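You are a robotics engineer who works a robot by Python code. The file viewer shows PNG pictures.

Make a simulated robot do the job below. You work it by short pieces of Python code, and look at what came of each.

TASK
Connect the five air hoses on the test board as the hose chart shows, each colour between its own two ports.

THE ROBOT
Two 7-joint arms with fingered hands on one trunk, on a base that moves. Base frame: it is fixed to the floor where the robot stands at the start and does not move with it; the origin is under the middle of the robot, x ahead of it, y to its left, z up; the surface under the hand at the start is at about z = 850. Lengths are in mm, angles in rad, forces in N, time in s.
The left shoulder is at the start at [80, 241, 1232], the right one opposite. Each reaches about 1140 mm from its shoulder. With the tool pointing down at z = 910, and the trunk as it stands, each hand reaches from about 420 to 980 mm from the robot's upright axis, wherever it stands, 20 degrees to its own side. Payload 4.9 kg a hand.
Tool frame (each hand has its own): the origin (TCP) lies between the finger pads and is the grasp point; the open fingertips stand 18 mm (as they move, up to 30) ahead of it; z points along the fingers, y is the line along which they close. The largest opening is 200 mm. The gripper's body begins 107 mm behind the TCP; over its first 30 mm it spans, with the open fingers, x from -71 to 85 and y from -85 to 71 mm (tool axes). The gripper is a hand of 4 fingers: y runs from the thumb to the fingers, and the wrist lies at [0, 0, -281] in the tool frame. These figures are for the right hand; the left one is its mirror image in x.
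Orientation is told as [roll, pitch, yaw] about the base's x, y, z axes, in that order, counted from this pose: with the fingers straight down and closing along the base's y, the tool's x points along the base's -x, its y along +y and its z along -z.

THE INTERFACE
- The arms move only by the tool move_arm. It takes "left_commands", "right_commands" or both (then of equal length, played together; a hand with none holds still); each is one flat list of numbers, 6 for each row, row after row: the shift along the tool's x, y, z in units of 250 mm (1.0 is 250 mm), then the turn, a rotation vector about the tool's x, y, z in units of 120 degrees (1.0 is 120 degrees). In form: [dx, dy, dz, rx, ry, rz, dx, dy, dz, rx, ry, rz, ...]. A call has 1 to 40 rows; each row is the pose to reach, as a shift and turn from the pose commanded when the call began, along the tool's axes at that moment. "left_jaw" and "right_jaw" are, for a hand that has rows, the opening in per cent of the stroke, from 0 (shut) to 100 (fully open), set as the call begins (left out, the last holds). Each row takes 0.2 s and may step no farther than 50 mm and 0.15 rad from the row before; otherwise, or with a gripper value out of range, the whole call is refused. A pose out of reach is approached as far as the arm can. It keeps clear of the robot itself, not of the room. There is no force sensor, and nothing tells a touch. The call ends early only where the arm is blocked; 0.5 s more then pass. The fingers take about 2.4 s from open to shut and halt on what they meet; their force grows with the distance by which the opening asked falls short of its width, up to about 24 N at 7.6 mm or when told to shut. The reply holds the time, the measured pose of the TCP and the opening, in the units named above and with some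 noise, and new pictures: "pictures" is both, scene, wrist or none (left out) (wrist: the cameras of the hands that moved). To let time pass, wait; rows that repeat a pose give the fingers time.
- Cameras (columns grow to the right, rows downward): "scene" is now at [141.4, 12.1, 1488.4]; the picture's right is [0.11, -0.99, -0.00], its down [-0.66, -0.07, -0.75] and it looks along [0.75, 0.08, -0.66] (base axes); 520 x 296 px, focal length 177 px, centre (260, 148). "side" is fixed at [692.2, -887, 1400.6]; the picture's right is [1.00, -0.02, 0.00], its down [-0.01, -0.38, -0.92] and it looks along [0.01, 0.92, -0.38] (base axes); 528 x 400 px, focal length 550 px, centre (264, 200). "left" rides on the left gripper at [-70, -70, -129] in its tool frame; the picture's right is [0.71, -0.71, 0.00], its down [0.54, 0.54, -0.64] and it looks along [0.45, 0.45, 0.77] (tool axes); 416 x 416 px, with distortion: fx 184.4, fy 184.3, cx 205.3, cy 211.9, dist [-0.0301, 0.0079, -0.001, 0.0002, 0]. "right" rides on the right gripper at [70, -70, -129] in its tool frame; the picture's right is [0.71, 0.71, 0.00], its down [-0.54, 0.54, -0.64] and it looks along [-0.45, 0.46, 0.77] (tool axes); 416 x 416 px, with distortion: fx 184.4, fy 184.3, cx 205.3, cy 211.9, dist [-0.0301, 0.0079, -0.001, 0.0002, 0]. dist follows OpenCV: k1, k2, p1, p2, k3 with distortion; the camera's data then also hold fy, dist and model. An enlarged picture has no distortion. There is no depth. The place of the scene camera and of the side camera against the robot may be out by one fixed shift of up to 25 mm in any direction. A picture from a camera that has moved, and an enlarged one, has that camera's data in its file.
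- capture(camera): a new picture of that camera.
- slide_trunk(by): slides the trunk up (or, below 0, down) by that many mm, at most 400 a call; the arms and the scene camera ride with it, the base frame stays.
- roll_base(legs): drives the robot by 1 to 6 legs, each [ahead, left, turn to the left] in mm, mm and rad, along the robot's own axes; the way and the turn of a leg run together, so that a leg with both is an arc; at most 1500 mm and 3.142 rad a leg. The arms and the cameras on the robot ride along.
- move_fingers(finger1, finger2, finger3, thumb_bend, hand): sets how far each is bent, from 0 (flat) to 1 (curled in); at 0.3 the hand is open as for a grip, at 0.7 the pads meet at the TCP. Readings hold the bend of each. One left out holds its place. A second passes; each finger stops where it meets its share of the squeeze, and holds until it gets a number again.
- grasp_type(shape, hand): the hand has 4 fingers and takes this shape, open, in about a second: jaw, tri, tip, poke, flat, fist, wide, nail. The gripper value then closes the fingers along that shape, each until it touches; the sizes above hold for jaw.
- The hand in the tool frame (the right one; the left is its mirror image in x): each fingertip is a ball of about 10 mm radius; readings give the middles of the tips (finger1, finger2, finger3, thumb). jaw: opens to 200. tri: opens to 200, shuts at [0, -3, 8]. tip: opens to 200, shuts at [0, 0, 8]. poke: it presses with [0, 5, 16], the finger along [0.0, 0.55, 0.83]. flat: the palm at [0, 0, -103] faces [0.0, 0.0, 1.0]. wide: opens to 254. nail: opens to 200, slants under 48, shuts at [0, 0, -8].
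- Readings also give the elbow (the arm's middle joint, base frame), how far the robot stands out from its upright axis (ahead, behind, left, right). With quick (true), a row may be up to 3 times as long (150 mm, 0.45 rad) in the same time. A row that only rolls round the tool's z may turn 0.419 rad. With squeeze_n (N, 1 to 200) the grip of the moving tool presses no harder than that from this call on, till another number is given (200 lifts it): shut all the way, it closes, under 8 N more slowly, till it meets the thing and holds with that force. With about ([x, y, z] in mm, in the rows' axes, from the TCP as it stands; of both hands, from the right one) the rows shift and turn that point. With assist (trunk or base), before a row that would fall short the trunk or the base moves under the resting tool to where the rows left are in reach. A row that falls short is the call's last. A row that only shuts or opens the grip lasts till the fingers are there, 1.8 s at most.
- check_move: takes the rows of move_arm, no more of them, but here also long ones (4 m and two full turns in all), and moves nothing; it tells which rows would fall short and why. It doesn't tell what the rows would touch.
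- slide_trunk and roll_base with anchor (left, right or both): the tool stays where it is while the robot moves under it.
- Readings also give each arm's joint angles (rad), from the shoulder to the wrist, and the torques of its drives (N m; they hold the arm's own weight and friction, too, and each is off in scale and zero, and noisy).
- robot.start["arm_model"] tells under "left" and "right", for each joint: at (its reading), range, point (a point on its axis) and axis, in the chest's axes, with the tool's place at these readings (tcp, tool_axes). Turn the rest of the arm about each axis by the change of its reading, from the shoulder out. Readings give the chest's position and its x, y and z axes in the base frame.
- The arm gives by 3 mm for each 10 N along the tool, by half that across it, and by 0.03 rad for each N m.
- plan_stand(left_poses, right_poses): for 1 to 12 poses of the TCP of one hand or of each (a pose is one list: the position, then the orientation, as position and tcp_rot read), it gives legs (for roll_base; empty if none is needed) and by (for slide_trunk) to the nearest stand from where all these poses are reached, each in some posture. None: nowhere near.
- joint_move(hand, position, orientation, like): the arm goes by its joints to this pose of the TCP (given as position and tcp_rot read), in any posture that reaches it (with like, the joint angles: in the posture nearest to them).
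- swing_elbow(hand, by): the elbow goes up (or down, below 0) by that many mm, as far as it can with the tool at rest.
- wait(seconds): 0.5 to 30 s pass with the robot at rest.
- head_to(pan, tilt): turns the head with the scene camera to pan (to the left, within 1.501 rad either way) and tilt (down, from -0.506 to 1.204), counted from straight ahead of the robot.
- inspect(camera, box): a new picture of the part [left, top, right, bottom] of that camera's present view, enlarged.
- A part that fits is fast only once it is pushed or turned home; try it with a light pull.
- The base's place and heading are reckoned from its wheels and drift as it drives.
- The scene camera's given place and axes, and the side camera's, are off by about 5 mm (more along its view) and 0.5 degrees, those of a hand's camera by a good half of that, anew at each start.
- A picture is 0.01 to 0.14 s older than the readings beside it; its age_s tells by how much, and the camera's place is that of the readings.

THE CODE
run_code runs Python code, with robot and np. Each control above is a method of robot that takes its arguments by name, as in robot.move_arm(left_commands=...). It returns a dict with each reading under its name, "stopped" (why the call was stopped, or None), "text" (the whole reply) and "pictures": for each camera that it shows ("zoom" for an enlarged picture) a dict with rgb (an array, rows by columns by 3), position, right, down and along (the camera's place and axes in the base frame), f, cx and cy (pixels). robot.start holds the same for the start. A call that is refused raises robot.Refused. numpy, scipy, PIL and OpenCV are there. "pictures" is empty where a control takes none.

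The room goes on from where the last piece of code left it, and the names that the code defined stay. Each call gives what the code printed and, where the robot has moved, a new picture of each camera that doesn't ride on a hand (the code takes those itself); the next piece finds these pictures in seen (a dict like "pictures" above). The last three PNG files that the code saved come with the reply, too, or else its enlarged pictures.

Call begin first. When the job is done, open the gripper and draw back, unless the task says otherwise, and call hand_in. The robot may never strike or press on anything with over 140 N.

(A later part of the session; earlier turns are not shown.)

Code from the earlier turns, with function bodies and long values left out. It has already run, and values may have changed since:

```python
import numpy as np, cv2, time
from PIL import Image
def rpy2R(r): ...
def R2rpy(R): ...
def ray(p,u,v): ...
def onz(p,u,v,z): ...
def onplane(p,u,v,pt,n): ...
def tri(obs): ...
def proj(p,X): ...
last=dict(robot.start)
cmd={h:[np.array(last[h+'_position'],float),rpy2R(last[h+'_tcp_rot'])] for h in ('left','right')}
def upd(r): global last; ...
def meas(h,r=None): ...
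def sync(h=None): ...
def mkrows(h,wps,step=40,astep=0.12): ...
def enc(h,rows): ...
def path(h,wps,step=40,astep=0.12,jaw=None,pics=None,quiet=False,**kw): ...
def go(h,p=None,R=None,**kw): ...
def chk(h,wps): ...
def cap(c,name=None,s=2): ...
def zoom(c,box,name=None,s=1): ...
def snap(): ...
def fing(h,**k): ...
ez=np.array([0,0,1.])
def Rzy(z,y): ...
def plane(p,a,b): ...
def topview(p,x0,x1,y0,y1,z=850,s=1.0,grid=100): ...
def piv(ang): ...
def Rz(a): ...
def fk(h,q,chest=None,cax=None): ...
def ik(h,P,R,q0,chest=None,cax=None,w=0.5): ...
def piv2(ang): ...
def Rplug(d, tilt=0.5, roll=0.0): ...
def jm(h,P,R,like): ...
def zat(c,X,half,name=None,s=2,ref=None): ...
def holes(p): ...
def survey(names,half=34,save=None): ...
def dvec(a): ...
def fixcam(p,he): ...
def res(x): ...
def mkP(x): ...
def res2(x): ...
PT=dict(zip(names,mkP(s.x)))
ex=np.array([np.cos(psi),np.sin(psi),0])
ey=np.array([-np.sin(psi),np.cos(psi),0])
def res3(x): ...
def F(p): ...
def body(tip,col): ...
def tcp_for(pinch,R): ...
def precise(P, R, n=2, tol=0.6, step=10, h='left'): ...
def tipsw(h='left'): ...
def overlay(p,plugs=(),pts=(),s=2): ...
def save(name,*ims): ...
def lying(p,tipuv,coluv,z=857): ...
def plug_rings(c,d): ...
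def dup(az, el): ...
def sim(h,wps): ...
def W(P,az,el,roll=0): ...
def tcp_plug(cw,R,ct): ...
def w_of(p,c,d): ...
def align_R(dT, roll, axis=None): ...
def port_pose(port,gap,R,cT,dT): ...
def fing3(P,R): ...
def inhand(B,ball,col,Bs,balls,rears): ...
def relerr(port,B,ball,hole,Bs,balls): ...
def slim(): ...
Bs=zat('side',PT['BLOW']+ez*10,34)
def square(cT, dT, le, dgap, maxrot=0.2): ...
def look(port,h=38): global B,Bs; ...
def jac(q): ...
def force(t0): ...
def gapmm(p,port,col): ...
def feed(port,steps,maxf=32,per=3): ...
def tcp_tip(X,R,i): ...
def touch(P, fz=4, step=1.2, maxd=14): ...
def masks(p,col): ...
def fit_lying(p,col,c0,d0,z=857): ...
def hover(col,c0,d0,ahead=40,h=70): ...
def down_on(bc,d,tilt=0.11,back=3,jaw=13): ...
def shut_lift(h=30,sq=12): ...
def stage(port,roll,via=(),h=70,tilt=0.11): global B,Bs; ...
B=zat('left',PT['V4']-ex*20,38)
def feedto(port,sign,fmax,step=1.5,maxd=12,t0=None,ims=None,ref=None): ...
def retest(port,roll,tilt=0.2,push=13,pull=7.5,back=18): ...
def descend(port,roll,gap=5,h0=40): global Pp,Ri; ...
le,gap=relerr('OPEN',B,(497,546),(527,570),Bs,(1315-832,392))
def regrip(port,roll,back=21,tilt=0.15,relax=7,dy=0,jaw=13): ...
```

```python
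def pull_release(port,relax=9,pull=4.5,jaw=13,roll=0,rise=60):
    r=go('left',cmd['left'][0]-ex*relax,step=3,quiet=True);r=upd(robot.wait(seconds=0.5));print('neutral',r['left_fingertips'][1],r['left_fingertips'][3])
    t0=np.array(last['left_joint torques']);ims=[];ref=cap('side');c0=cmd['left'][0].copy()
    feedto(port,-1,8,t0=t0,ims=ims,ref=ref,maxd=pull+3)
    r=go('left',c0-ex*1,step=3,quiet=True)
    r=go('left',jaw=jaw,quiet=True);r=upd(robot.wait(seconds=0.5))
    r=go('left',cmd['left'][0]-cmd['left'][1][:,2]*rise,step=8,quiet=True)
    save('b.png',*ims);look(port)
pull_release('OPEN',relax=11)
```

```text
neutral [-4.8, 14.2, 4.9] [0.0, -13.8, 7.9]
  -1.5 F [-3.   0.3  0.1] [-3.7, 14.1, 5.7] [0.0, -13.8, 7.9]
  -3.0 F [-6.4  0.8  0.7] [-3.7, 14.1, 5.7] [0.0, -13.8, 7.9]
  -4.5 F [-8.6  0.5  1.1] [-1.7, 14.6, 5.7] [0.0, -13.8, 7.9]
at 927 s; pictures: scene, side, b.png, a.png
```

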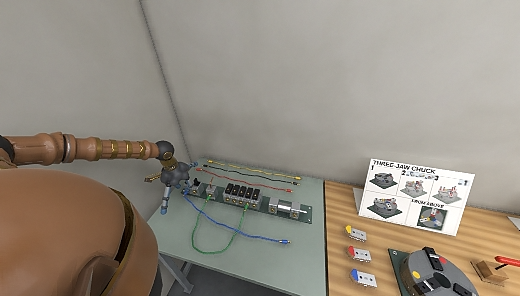

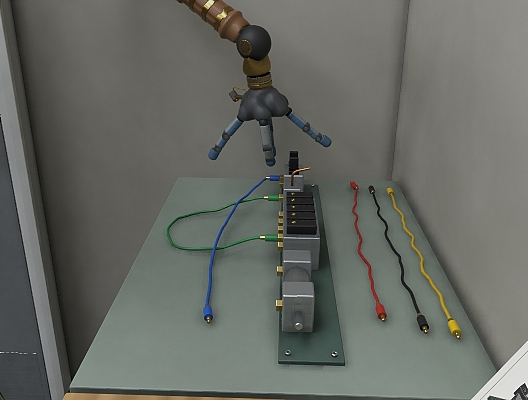

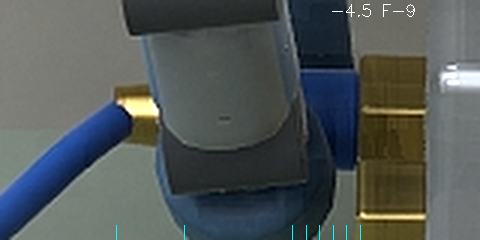

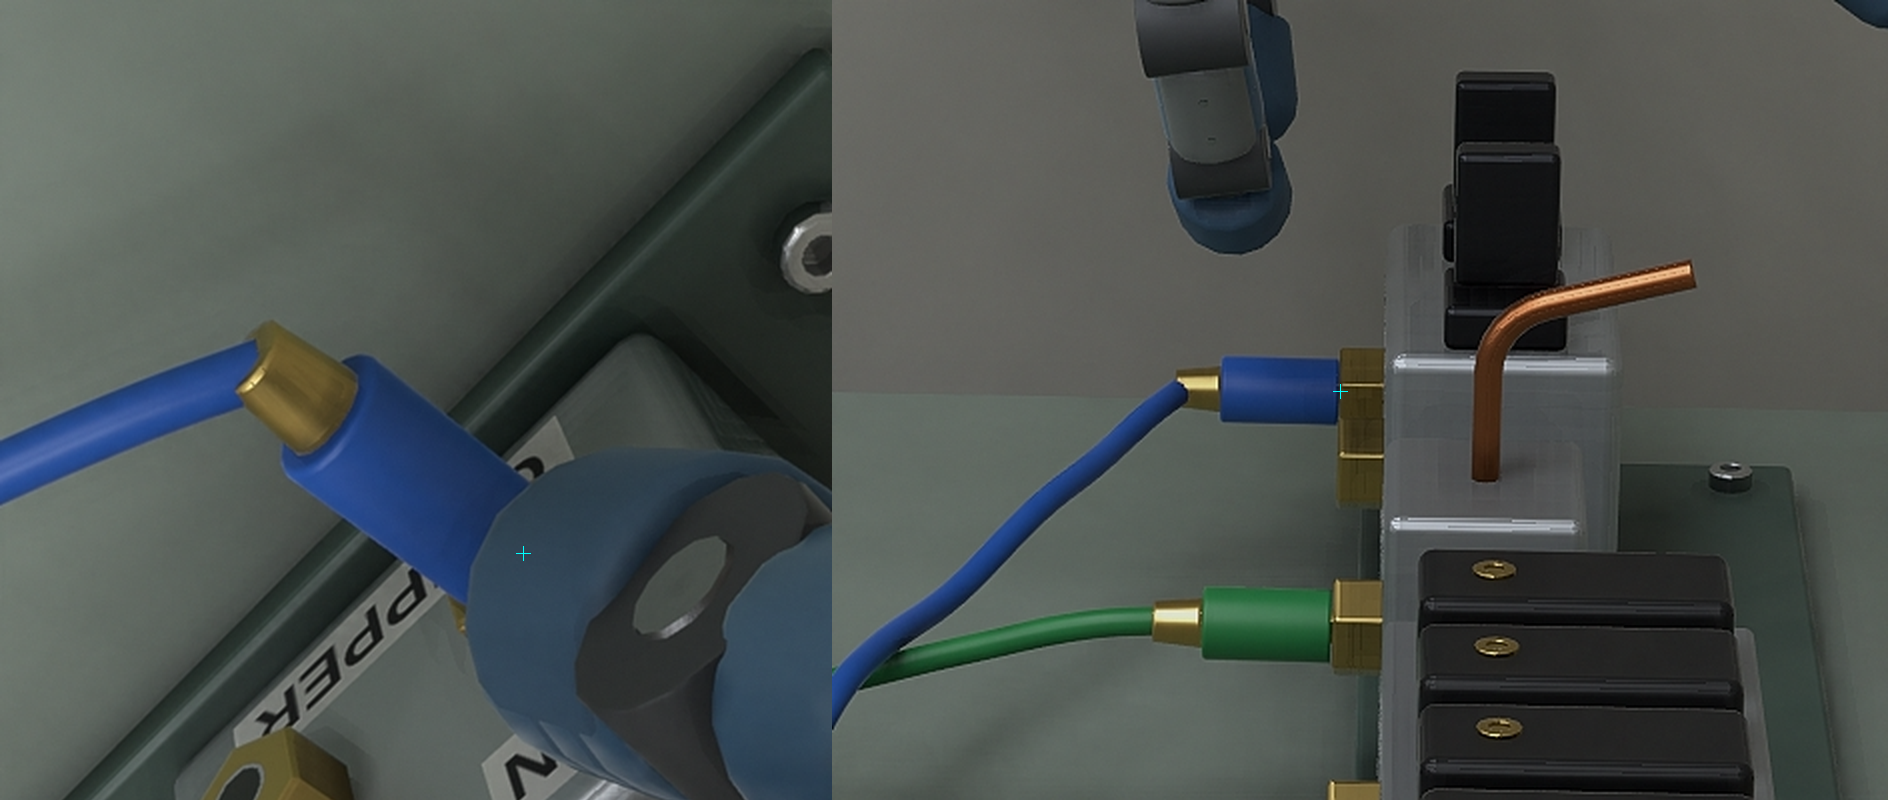

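```python
r=path('left',[W([680,440,1080],0,0.1),W([640,150,1060],-0.6,0.1),W([610,-120,1000],-1.57,0.1)],step=35)
def side_find(col,c0,d0,half=30):
    S=zat('side',[c0[0],c0[1],857],half);return fit_lying(S,col,c0,d0)
c0,d0=side_find('blue',[608,-88],dup(-1.6,0))
bc,d=hover('blue',c0,d0)
r=upd(robot.wait(seconds=2));M=zat('left',bc,45);bc,d=fit_lying(M,'blue',bc,d)
```

```text
left at [ 609.6 -122.2  997.5] rpy [-0.003  0.097  1.511] err [-0.4 -2.2 -2.5] 0.004 w 26.8 t 932.1
plug [611.515 -85.327 857.   ] [ 0.137 -0.991  0.   ] score 4620
left at [ 616.8 -125.3  924.6] rpy [0.    0.092 1.709] err [-0.185 -0.349 -2.4  ] 0.008 w 26.8 t 933.3
plug [612.766 -84.494 857.   ] [ 0.129 -0.992  0.   ] score 8029
plug [612.817 -84.541 857.   ] [ 0.127 -0.992  0.   ] score 8015
at 936 s; pictures: scene, side, a.png
```

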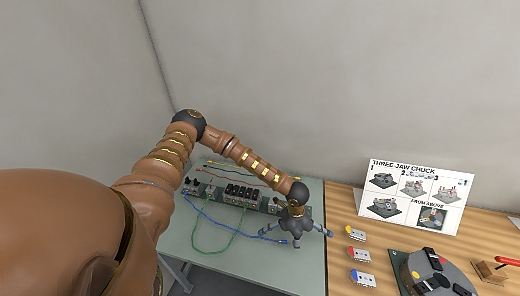

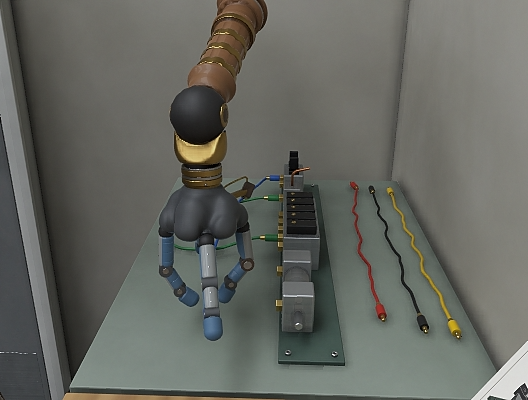

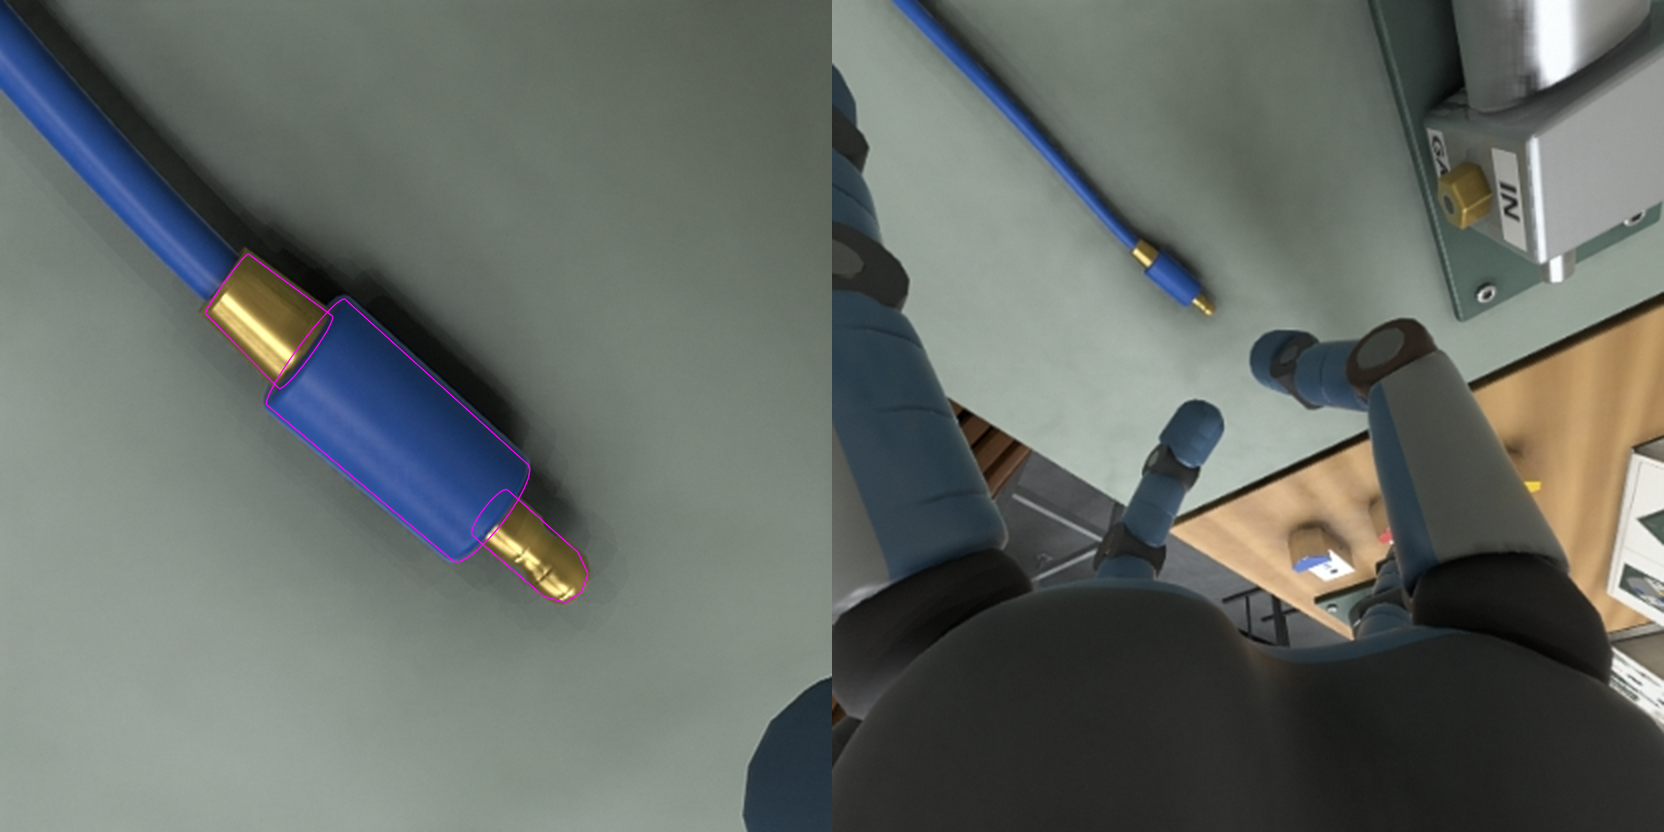

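```python
t0=down_on(bc,d,tilt=0.11,back=3,jaw=13)
r=go('left',cmd['left'][0]+ez*0.3,quiet=True)
r=go('left',jaw=0,squeeze_n=9,quiet=True);print('shut',r['left_fingertips'],r['left_gripper_width'])
A=zat('left',meas('left')[0],45)
r=go('left',cmd['left'][0]+ez*40,step=8,quiet=True);print('lift',r['left_fingertips'],r['left_gripper_width'])
A2=zat('left',meas('left')[0],45);save('a.png',overlay(A),overlay(A2))
```

```text
precise err [0.178 0.994 1.648] [ 0.002 -0.004 -0.001]
touch after 6.0 F [-0.8 -1.1 -5.2] lag 2.9 tips z [868.6 863.  896.6 862.3]
shut [[-146.0, -0.6, -13.7], [-0.3, 16.9, 7.7], [142.3, -0.5, -10.3], [0.0, -14.9, 7.8]] 13.2
lift [[-118.9, 0.2, 3.4], [0.5, 14.7, 6.9], [118.7, 0.0, 4.8], [0.0, -12.9, 7.8]] 12.0
at 947 s; pictures: scene, side, a.png
```

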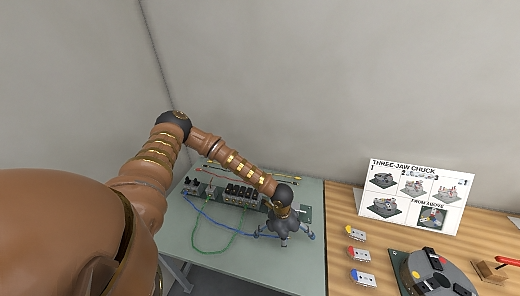

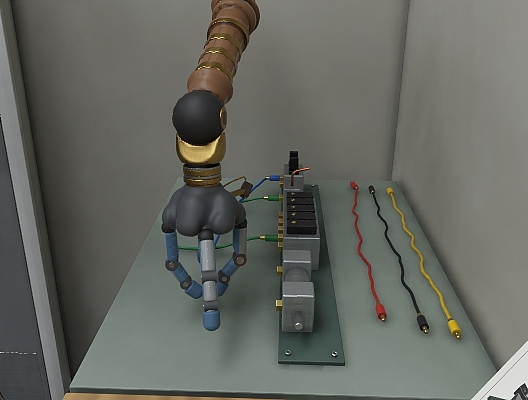

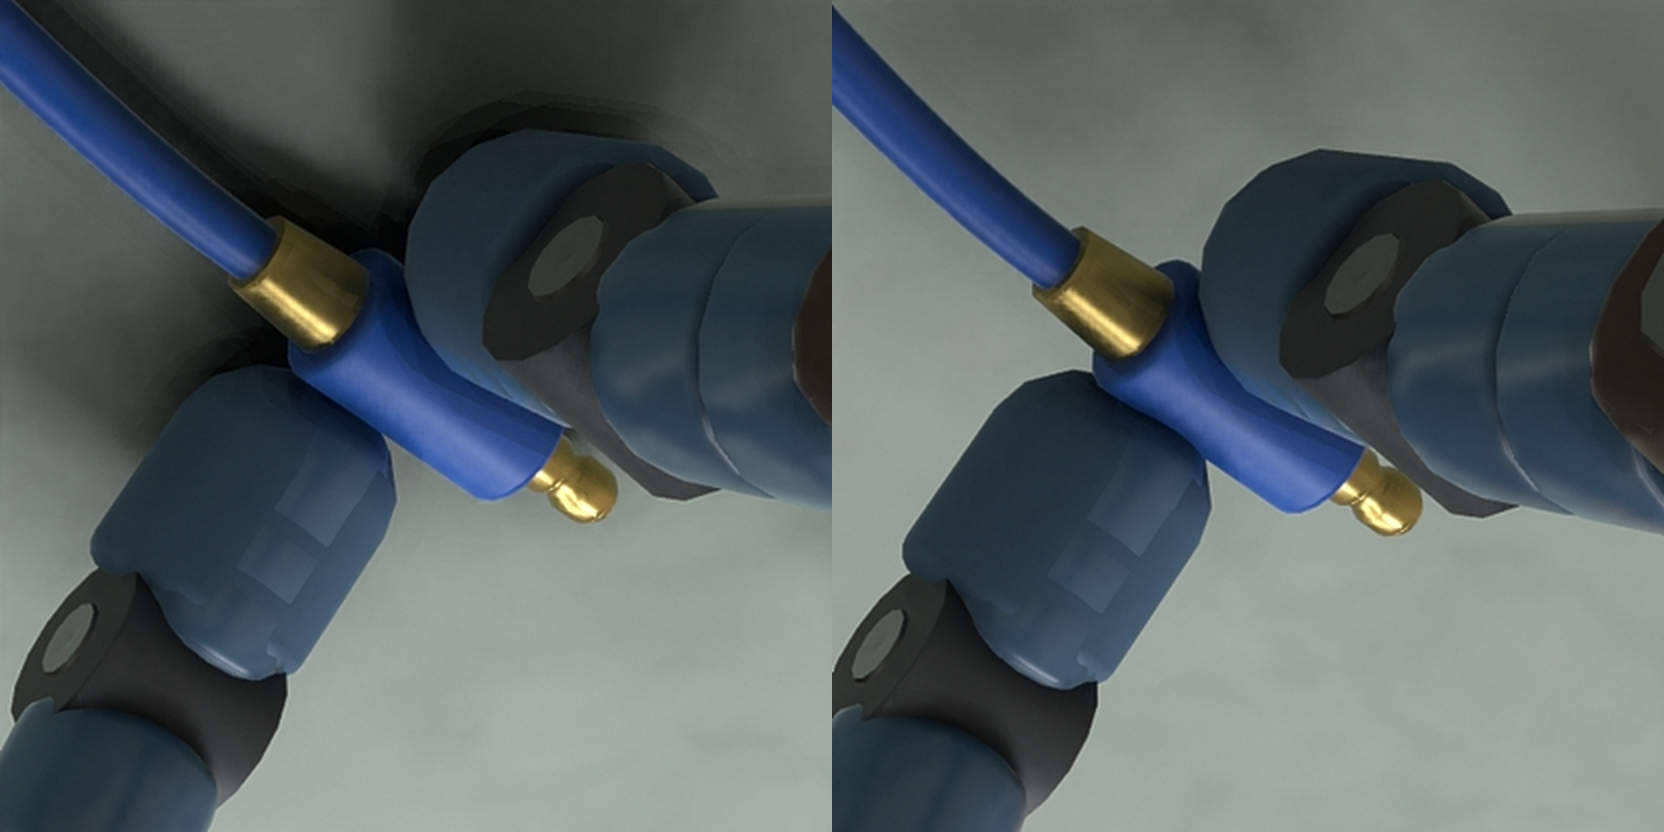

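```python
r=path('left',[W([590,-70,960],-1.2,0.1),W([580,0,985],-0.5,0.1),W([610,70,985],-0.06,0.11,-0.2)],step=15,astep=0.08);print(r['left_fingertips'])
r=go('left',squeeze_n=200,quiet=True);r=upd(robot.wait(seconds=1.5));print(r['left_fingertips'],r['left_gripper_width'])
stage('V5',-0.3,h=65)
```

```text
left at [610.9  67.8 983.5] rpy [-0.201  0.108  3.02 ] err [ 0.9 -2.2 -1.5] 0.003 w 11.6 t 951.7
[[-115.9, -0.1, 6.3], [0.5, 14.7, 6.9], [116.3, 0.0, 6.9], [0.0, -12.9, 7.8]]
[[-115.9, -0.1, 6.3], [-0.2, 14.4, 6.7], [116.0, 0.0, 5.6], [-0.7, -12.0, 6.6]] 11.5
{'finger1': 0.0, 'finger3': 0.0} [[-140.1, 0.3, -10.2], [-0.2, 14.4, 6.7], [139.5, -0.4, -10.0], [-0.7, -12.0, 6.6]] [0.02, 0.69, 0.06, 0.68] 126.5
left at [697.6  63.4 963.5] rpy [-0.306  0.106  3.048] err [ 0.153 -2.952 -1.882] 0.004 w 126.5 t 958.3
[[-140.1, 0.3, -10.2], [-0.2, 14.4, 6.7], [139.8, 0.1, -9.6], [-0.7, -12.0, 6.6]] [0.918, 1.525, -2.046, 2.101, 1.136, -1.485, -0.066] [611.5, 362.9, 1394.0]
at 959 s; pictures: scene, side, a.png
```

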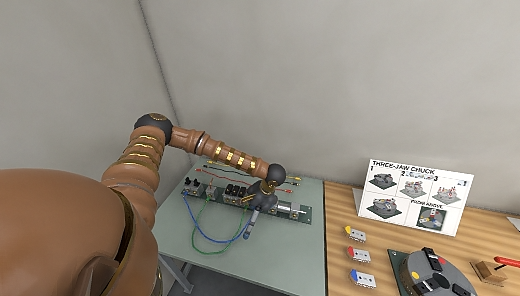

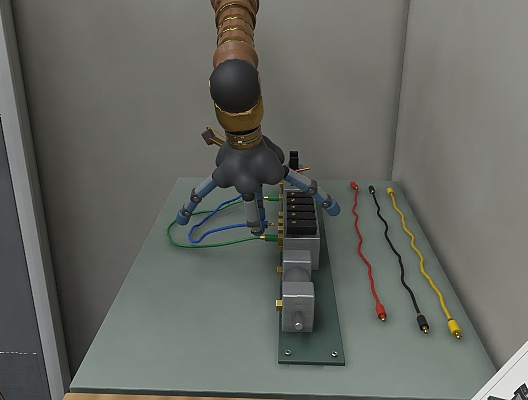

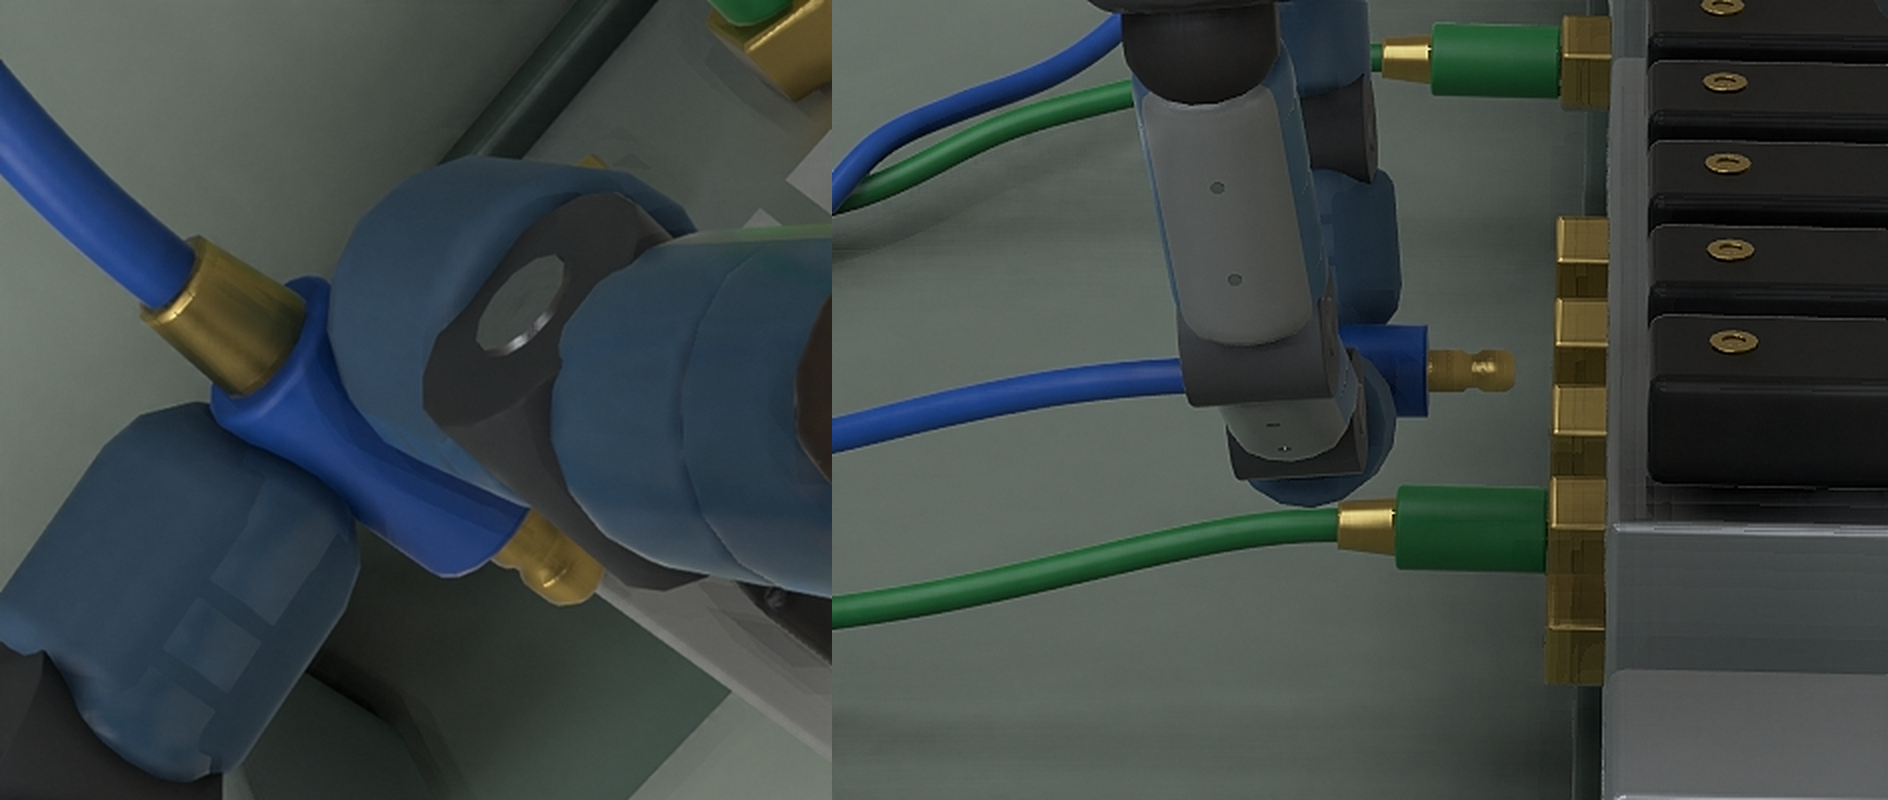

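```python
cT,dT=inhand(B,(567,568),(168,278),Bs,(662,370),(390,373))
descend('V5',-0.3,gap=4)
```

```text
in hand c [ 2.858  0.726 13.828] d [ 0.996 -0.009  0.087] miss [0.7, 0.7] world d (board) [1.    0.001 0.028] plane angle 76.0
tilt 0.08 f3 [[ 746.85    51.055 1005.977]
 [ 794.484   57.879  973.353]
 [ 839.45    69.16   926.655]]
F [ 0.4  0.2 -1.6] [[-140.1, 0.3, -10.2], [-0.2, 14.4, 6.7], [139.8, 0.1, -9.6], [-0.7, -12.0, 6.6]]
precise err [ 0.063 -0.09  -0.6  ] [ 0.004 -0.005  0.003]
at 964 s; pictures: scene, side, a.png
```

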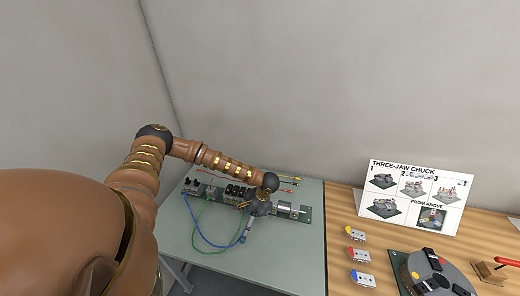

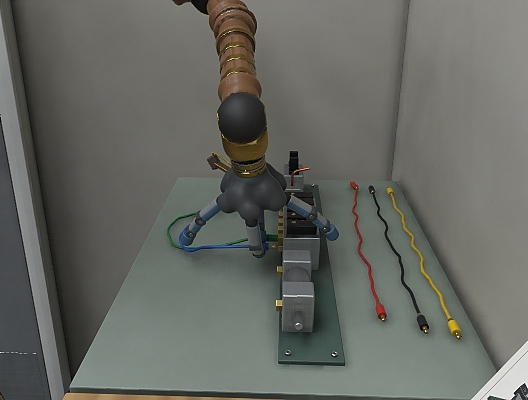

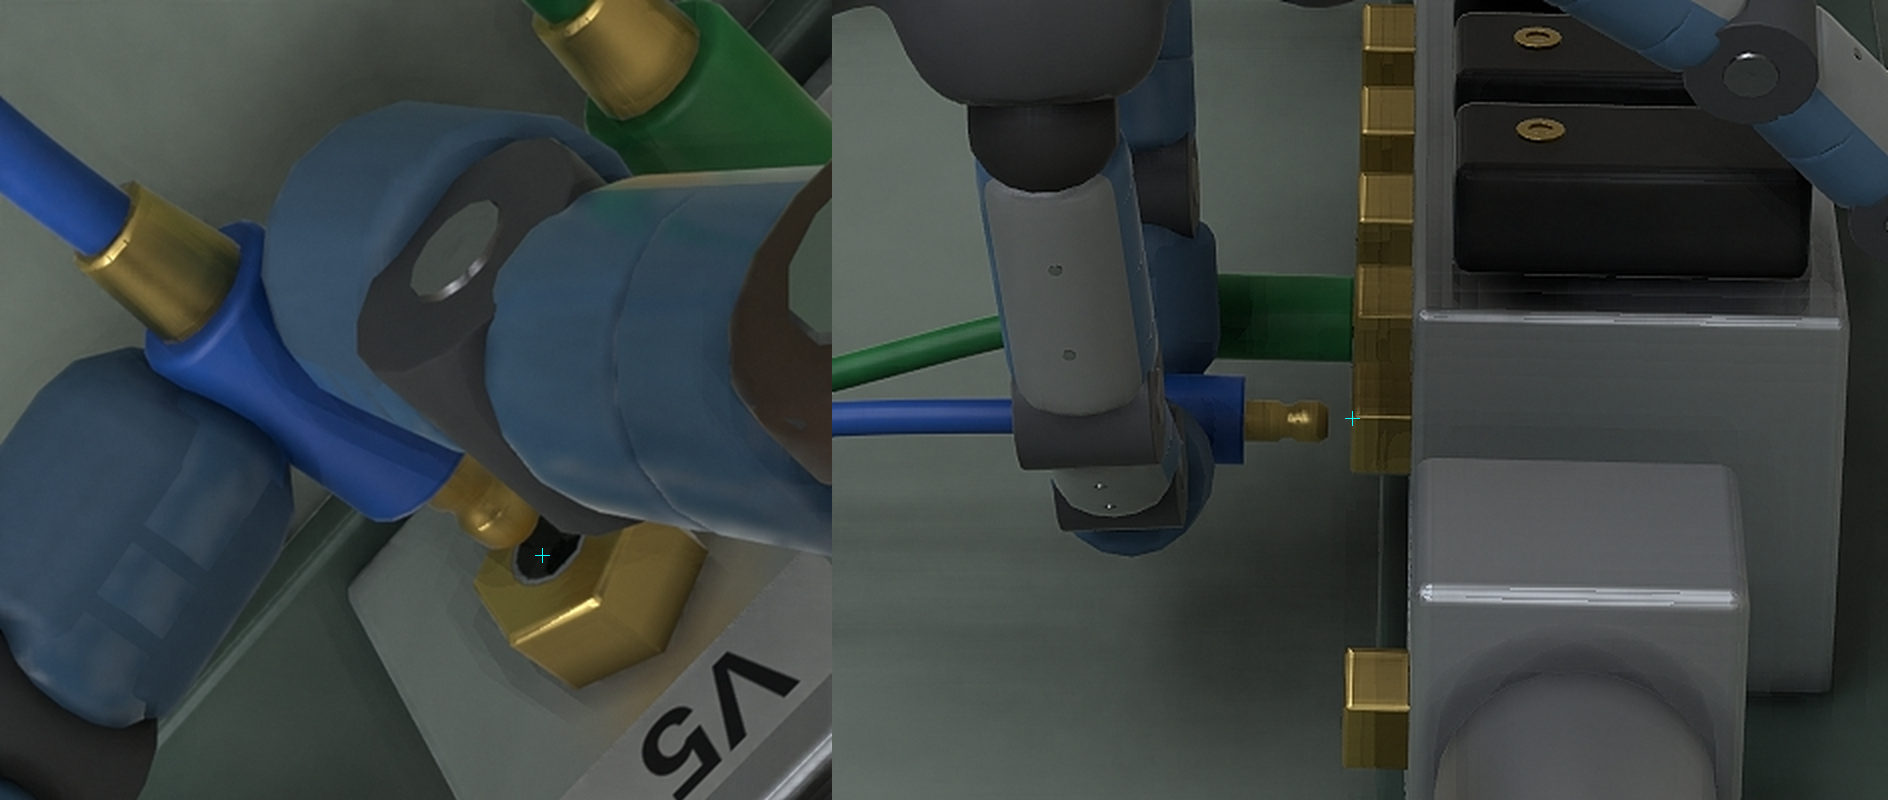

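```python
le,gap=relerr('V5',B,(502,513),(547,548),Bs,(1308-832,421))
square(cT,dT,le,gap-1.5)
feed('V5',[3,6,9,12,14,16],maxf=11)
```

```text
hole [736.854  87.14  892.82 ] [0.0, 0.0] ball [729.914  87.565 892.5  ] [0.5, 0.5] ball-hole lateral (y,z) [ 0.029 -0.684] gap 3.7
turn 0.006
3 moved [ 1.2  0.6 -0.8] F [ 0.1 -0.   0.3] [-0.2, 14.4, 6.7] [-0.7, -12.0, 6.6]
6 moved [ 4.3  0.2 -0.5] F [ 1.8 -0.6  0.2] [-0.2, 14.4, 6.7] [-0.7, -12.0, 6.6]
9 moved [ 5.9  0.9 -0.5] F [ 5.5 -0.9 -0.4] [-0.2, 14.4, 6.7] [-0.7, -12.0, 6.6]
12 moved [10.7  0.4 -0.3] F [ 5.9 -0.9 -0.5] [-0.2, 14.4, 6.7] [-0.7, -12.0, 6.6]
14 moved [10.4  2.2 -1.3] F [ 8.  -1.8 -0.9] [-0.2, 14.4, 6.7] [-0.7, -12.0, 6.6]
16 moved [11.5  1.6 -0.7] F [10.8 -1.8 -1.4] [-1.1, 13.8, 5.7] [-0.7, -12.0, 6.6]
at 973 s; pictures: scene, side, b.png, a.png
```

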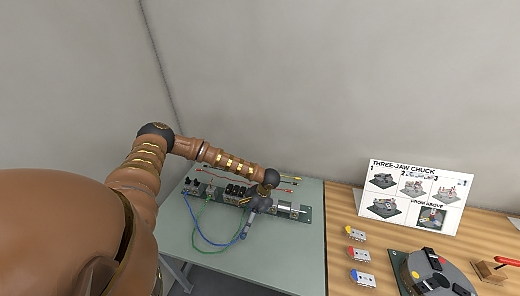

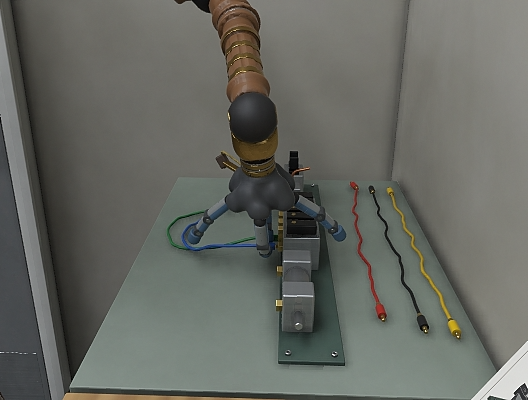

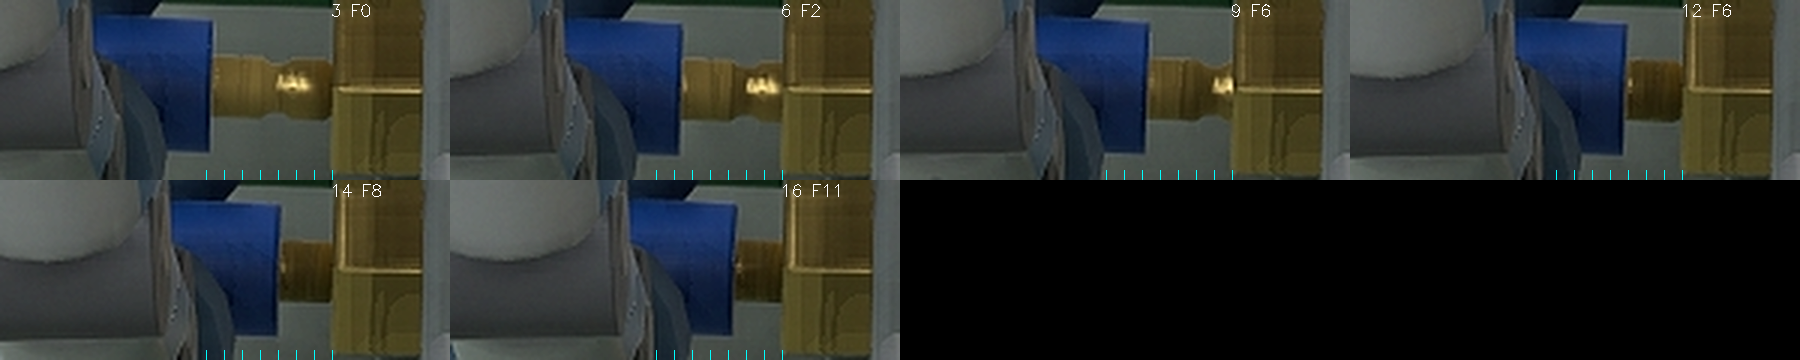

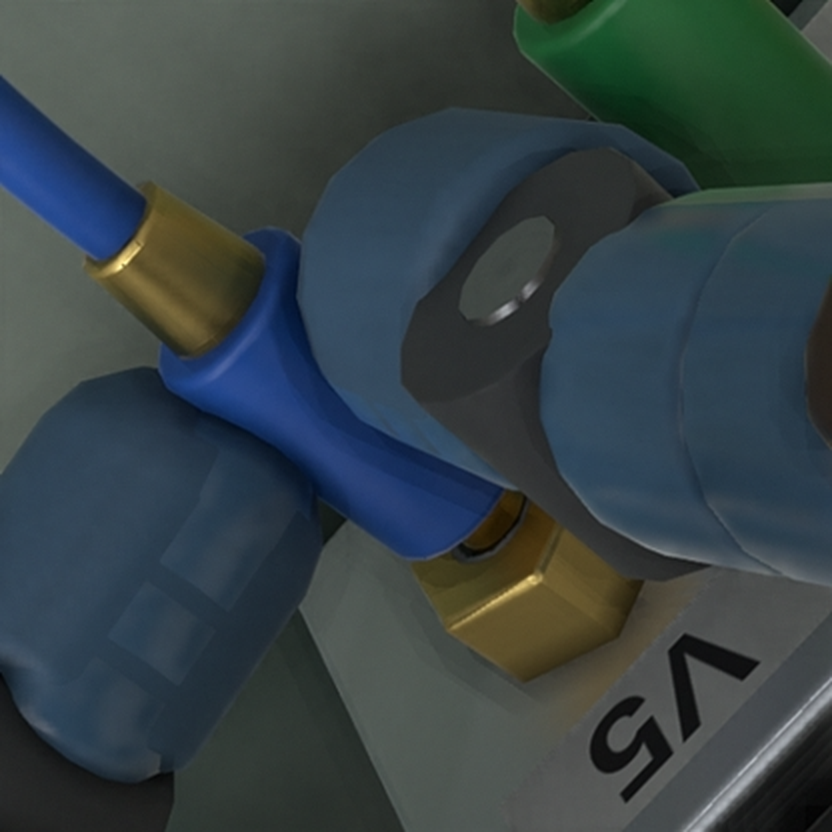

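```python
regrip('V5',-0.32,back=20,tilt=0.16,relax=5,jaw=11)
feed('V5',[3,6,8,10,12,14,16],maxf=19)
```

```text
precise err [ 1.649 -0.365  0.311] [ 0.002  0.001 -0.002]
{'finger1': 0.0, 'finger3': 0.0} [[-139.8, 0.1, -10.3], [-0.1, 14.2, 7.1], [139.2, -0.2, -6.8], [0.3, -13.4, 6.6]] [0.0, 0.69, 0.07, 0.68] 126.9
3 moved [ 0.6 -0.1  0.2] F [ 5.3 -1.2  0.4] [-0.1, 14.2, 7.1] [0.3, -13.4, 6.6]
6 moved [ 1.5 -0.2  0.3] F [ 9.9 -1.7 -0.2] [-0.9, 14.2, 7.0] [0.3, -13.4, 6.6]
8 moved [ 3.2 -0.9  1. ] F [13.3 -2.9 -0.8] [-1.7, 13.8, 7.3] [0.3, -13.4, 6.6]
10 moved [ 4.4 -0.3  0.3] F [15.1 -2.9 -0.4] [-1.7, 13.8, 7.3] [0.8, -13.8, 7.6]
12 moved [8.  0.9 0.1] F [11.6 -2.7  0.2] [-1.7, 13.8, 7.3] [0.8, -13.8, 7.6]
14 moved [8.4 0.9 0.1] F [14.7 -2.8  0.7] [-3.1, 13.7, 6.6] [0.8, -13.8, 7.6]
16 moved [10.1  0.2  1.3] F [15.9 -2.   0.3] [-3.9, 14.1, 7.1] [0.8, -13.8, 7.6]
at 990 s; pictures: scene, side, c.png, b.png, a.png
```

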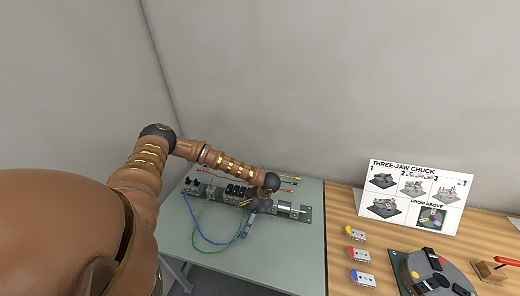

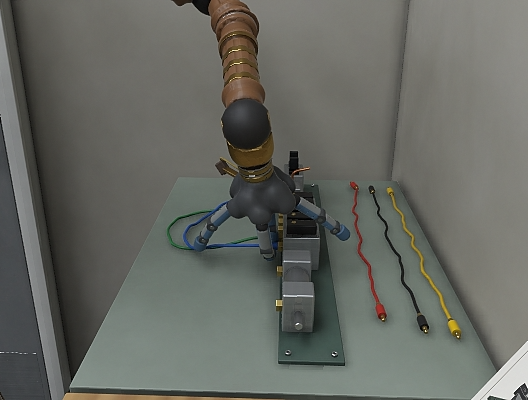

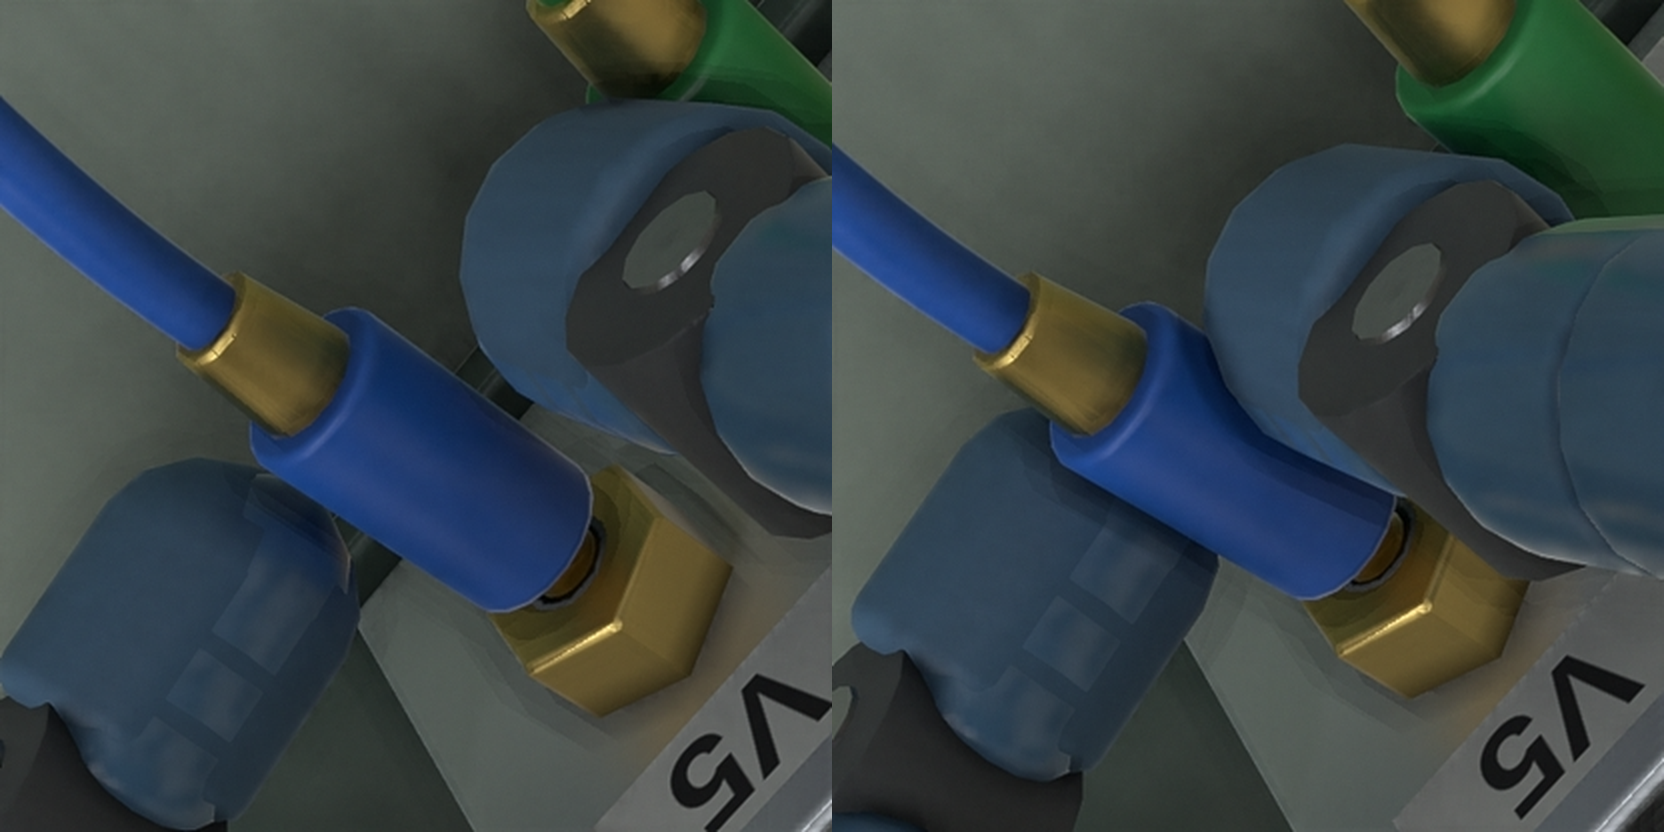

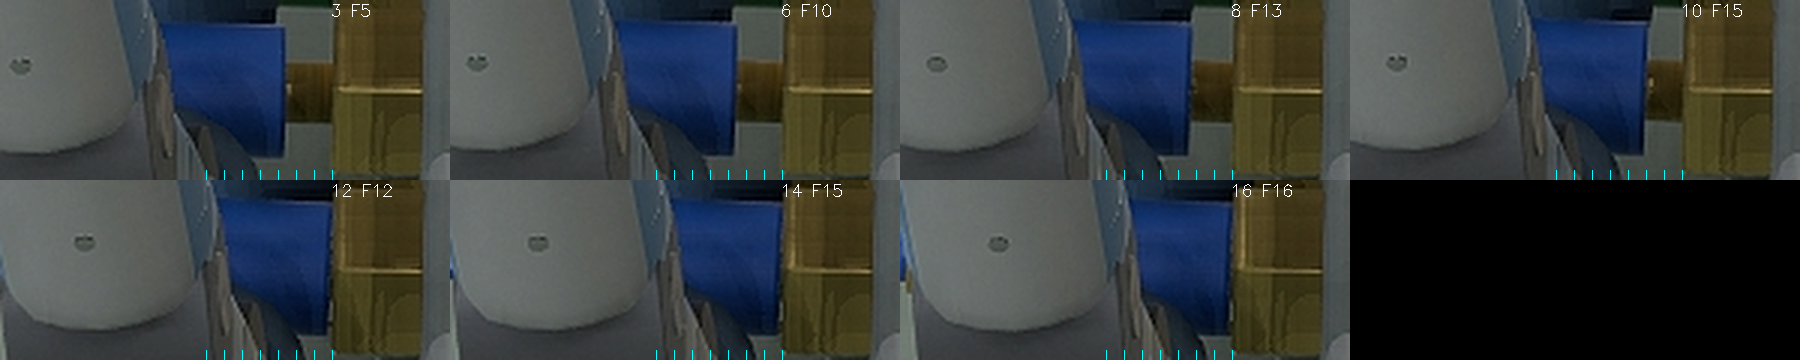

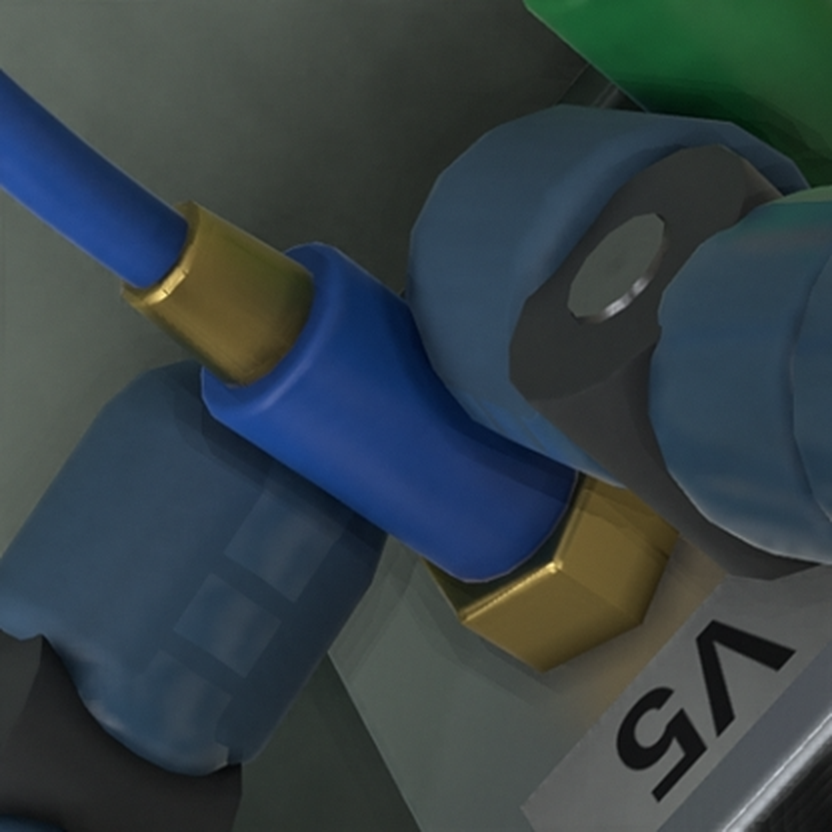

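```python
pull_release('V5',relax=9,jaw=11)
r=go('left',cmd['left'][0]+ez*90,Rplug(ex,0.1,0),step=25,jaw=13)
ref=cap('side');Image.fromarray(topview(F(ref),430,1120,-300,620,857,1.5,100)).save('c.png')
```

```text
neutral [-2.6, 13.8, 6.6] [0.4, -13.8, 8.8]
  -1.5 F [-2.2  0.  -0.5] [-2.6, 13.8, 6.6] [0.4, -13.8, 8.8]
  -3.0 F [-5.3  1.6  0.5] [-2.6, 13.8, 6.6] [-0.4, -14.2, 7.6]
  -4.5 F [-8.1  2.1  0.9] [-1.5, 13.5, 7.8] [-0.4, -14.2, 7.6]
left at [ 711.3   67.  1048.4] rpy [-0.008  0.104  3.074] err [ 0.223 -0.512 -0.892] 0.011 w 25.2 t 1001.2
at 1001 s; pictures: scene, side, b.png, a.png, c.png
```

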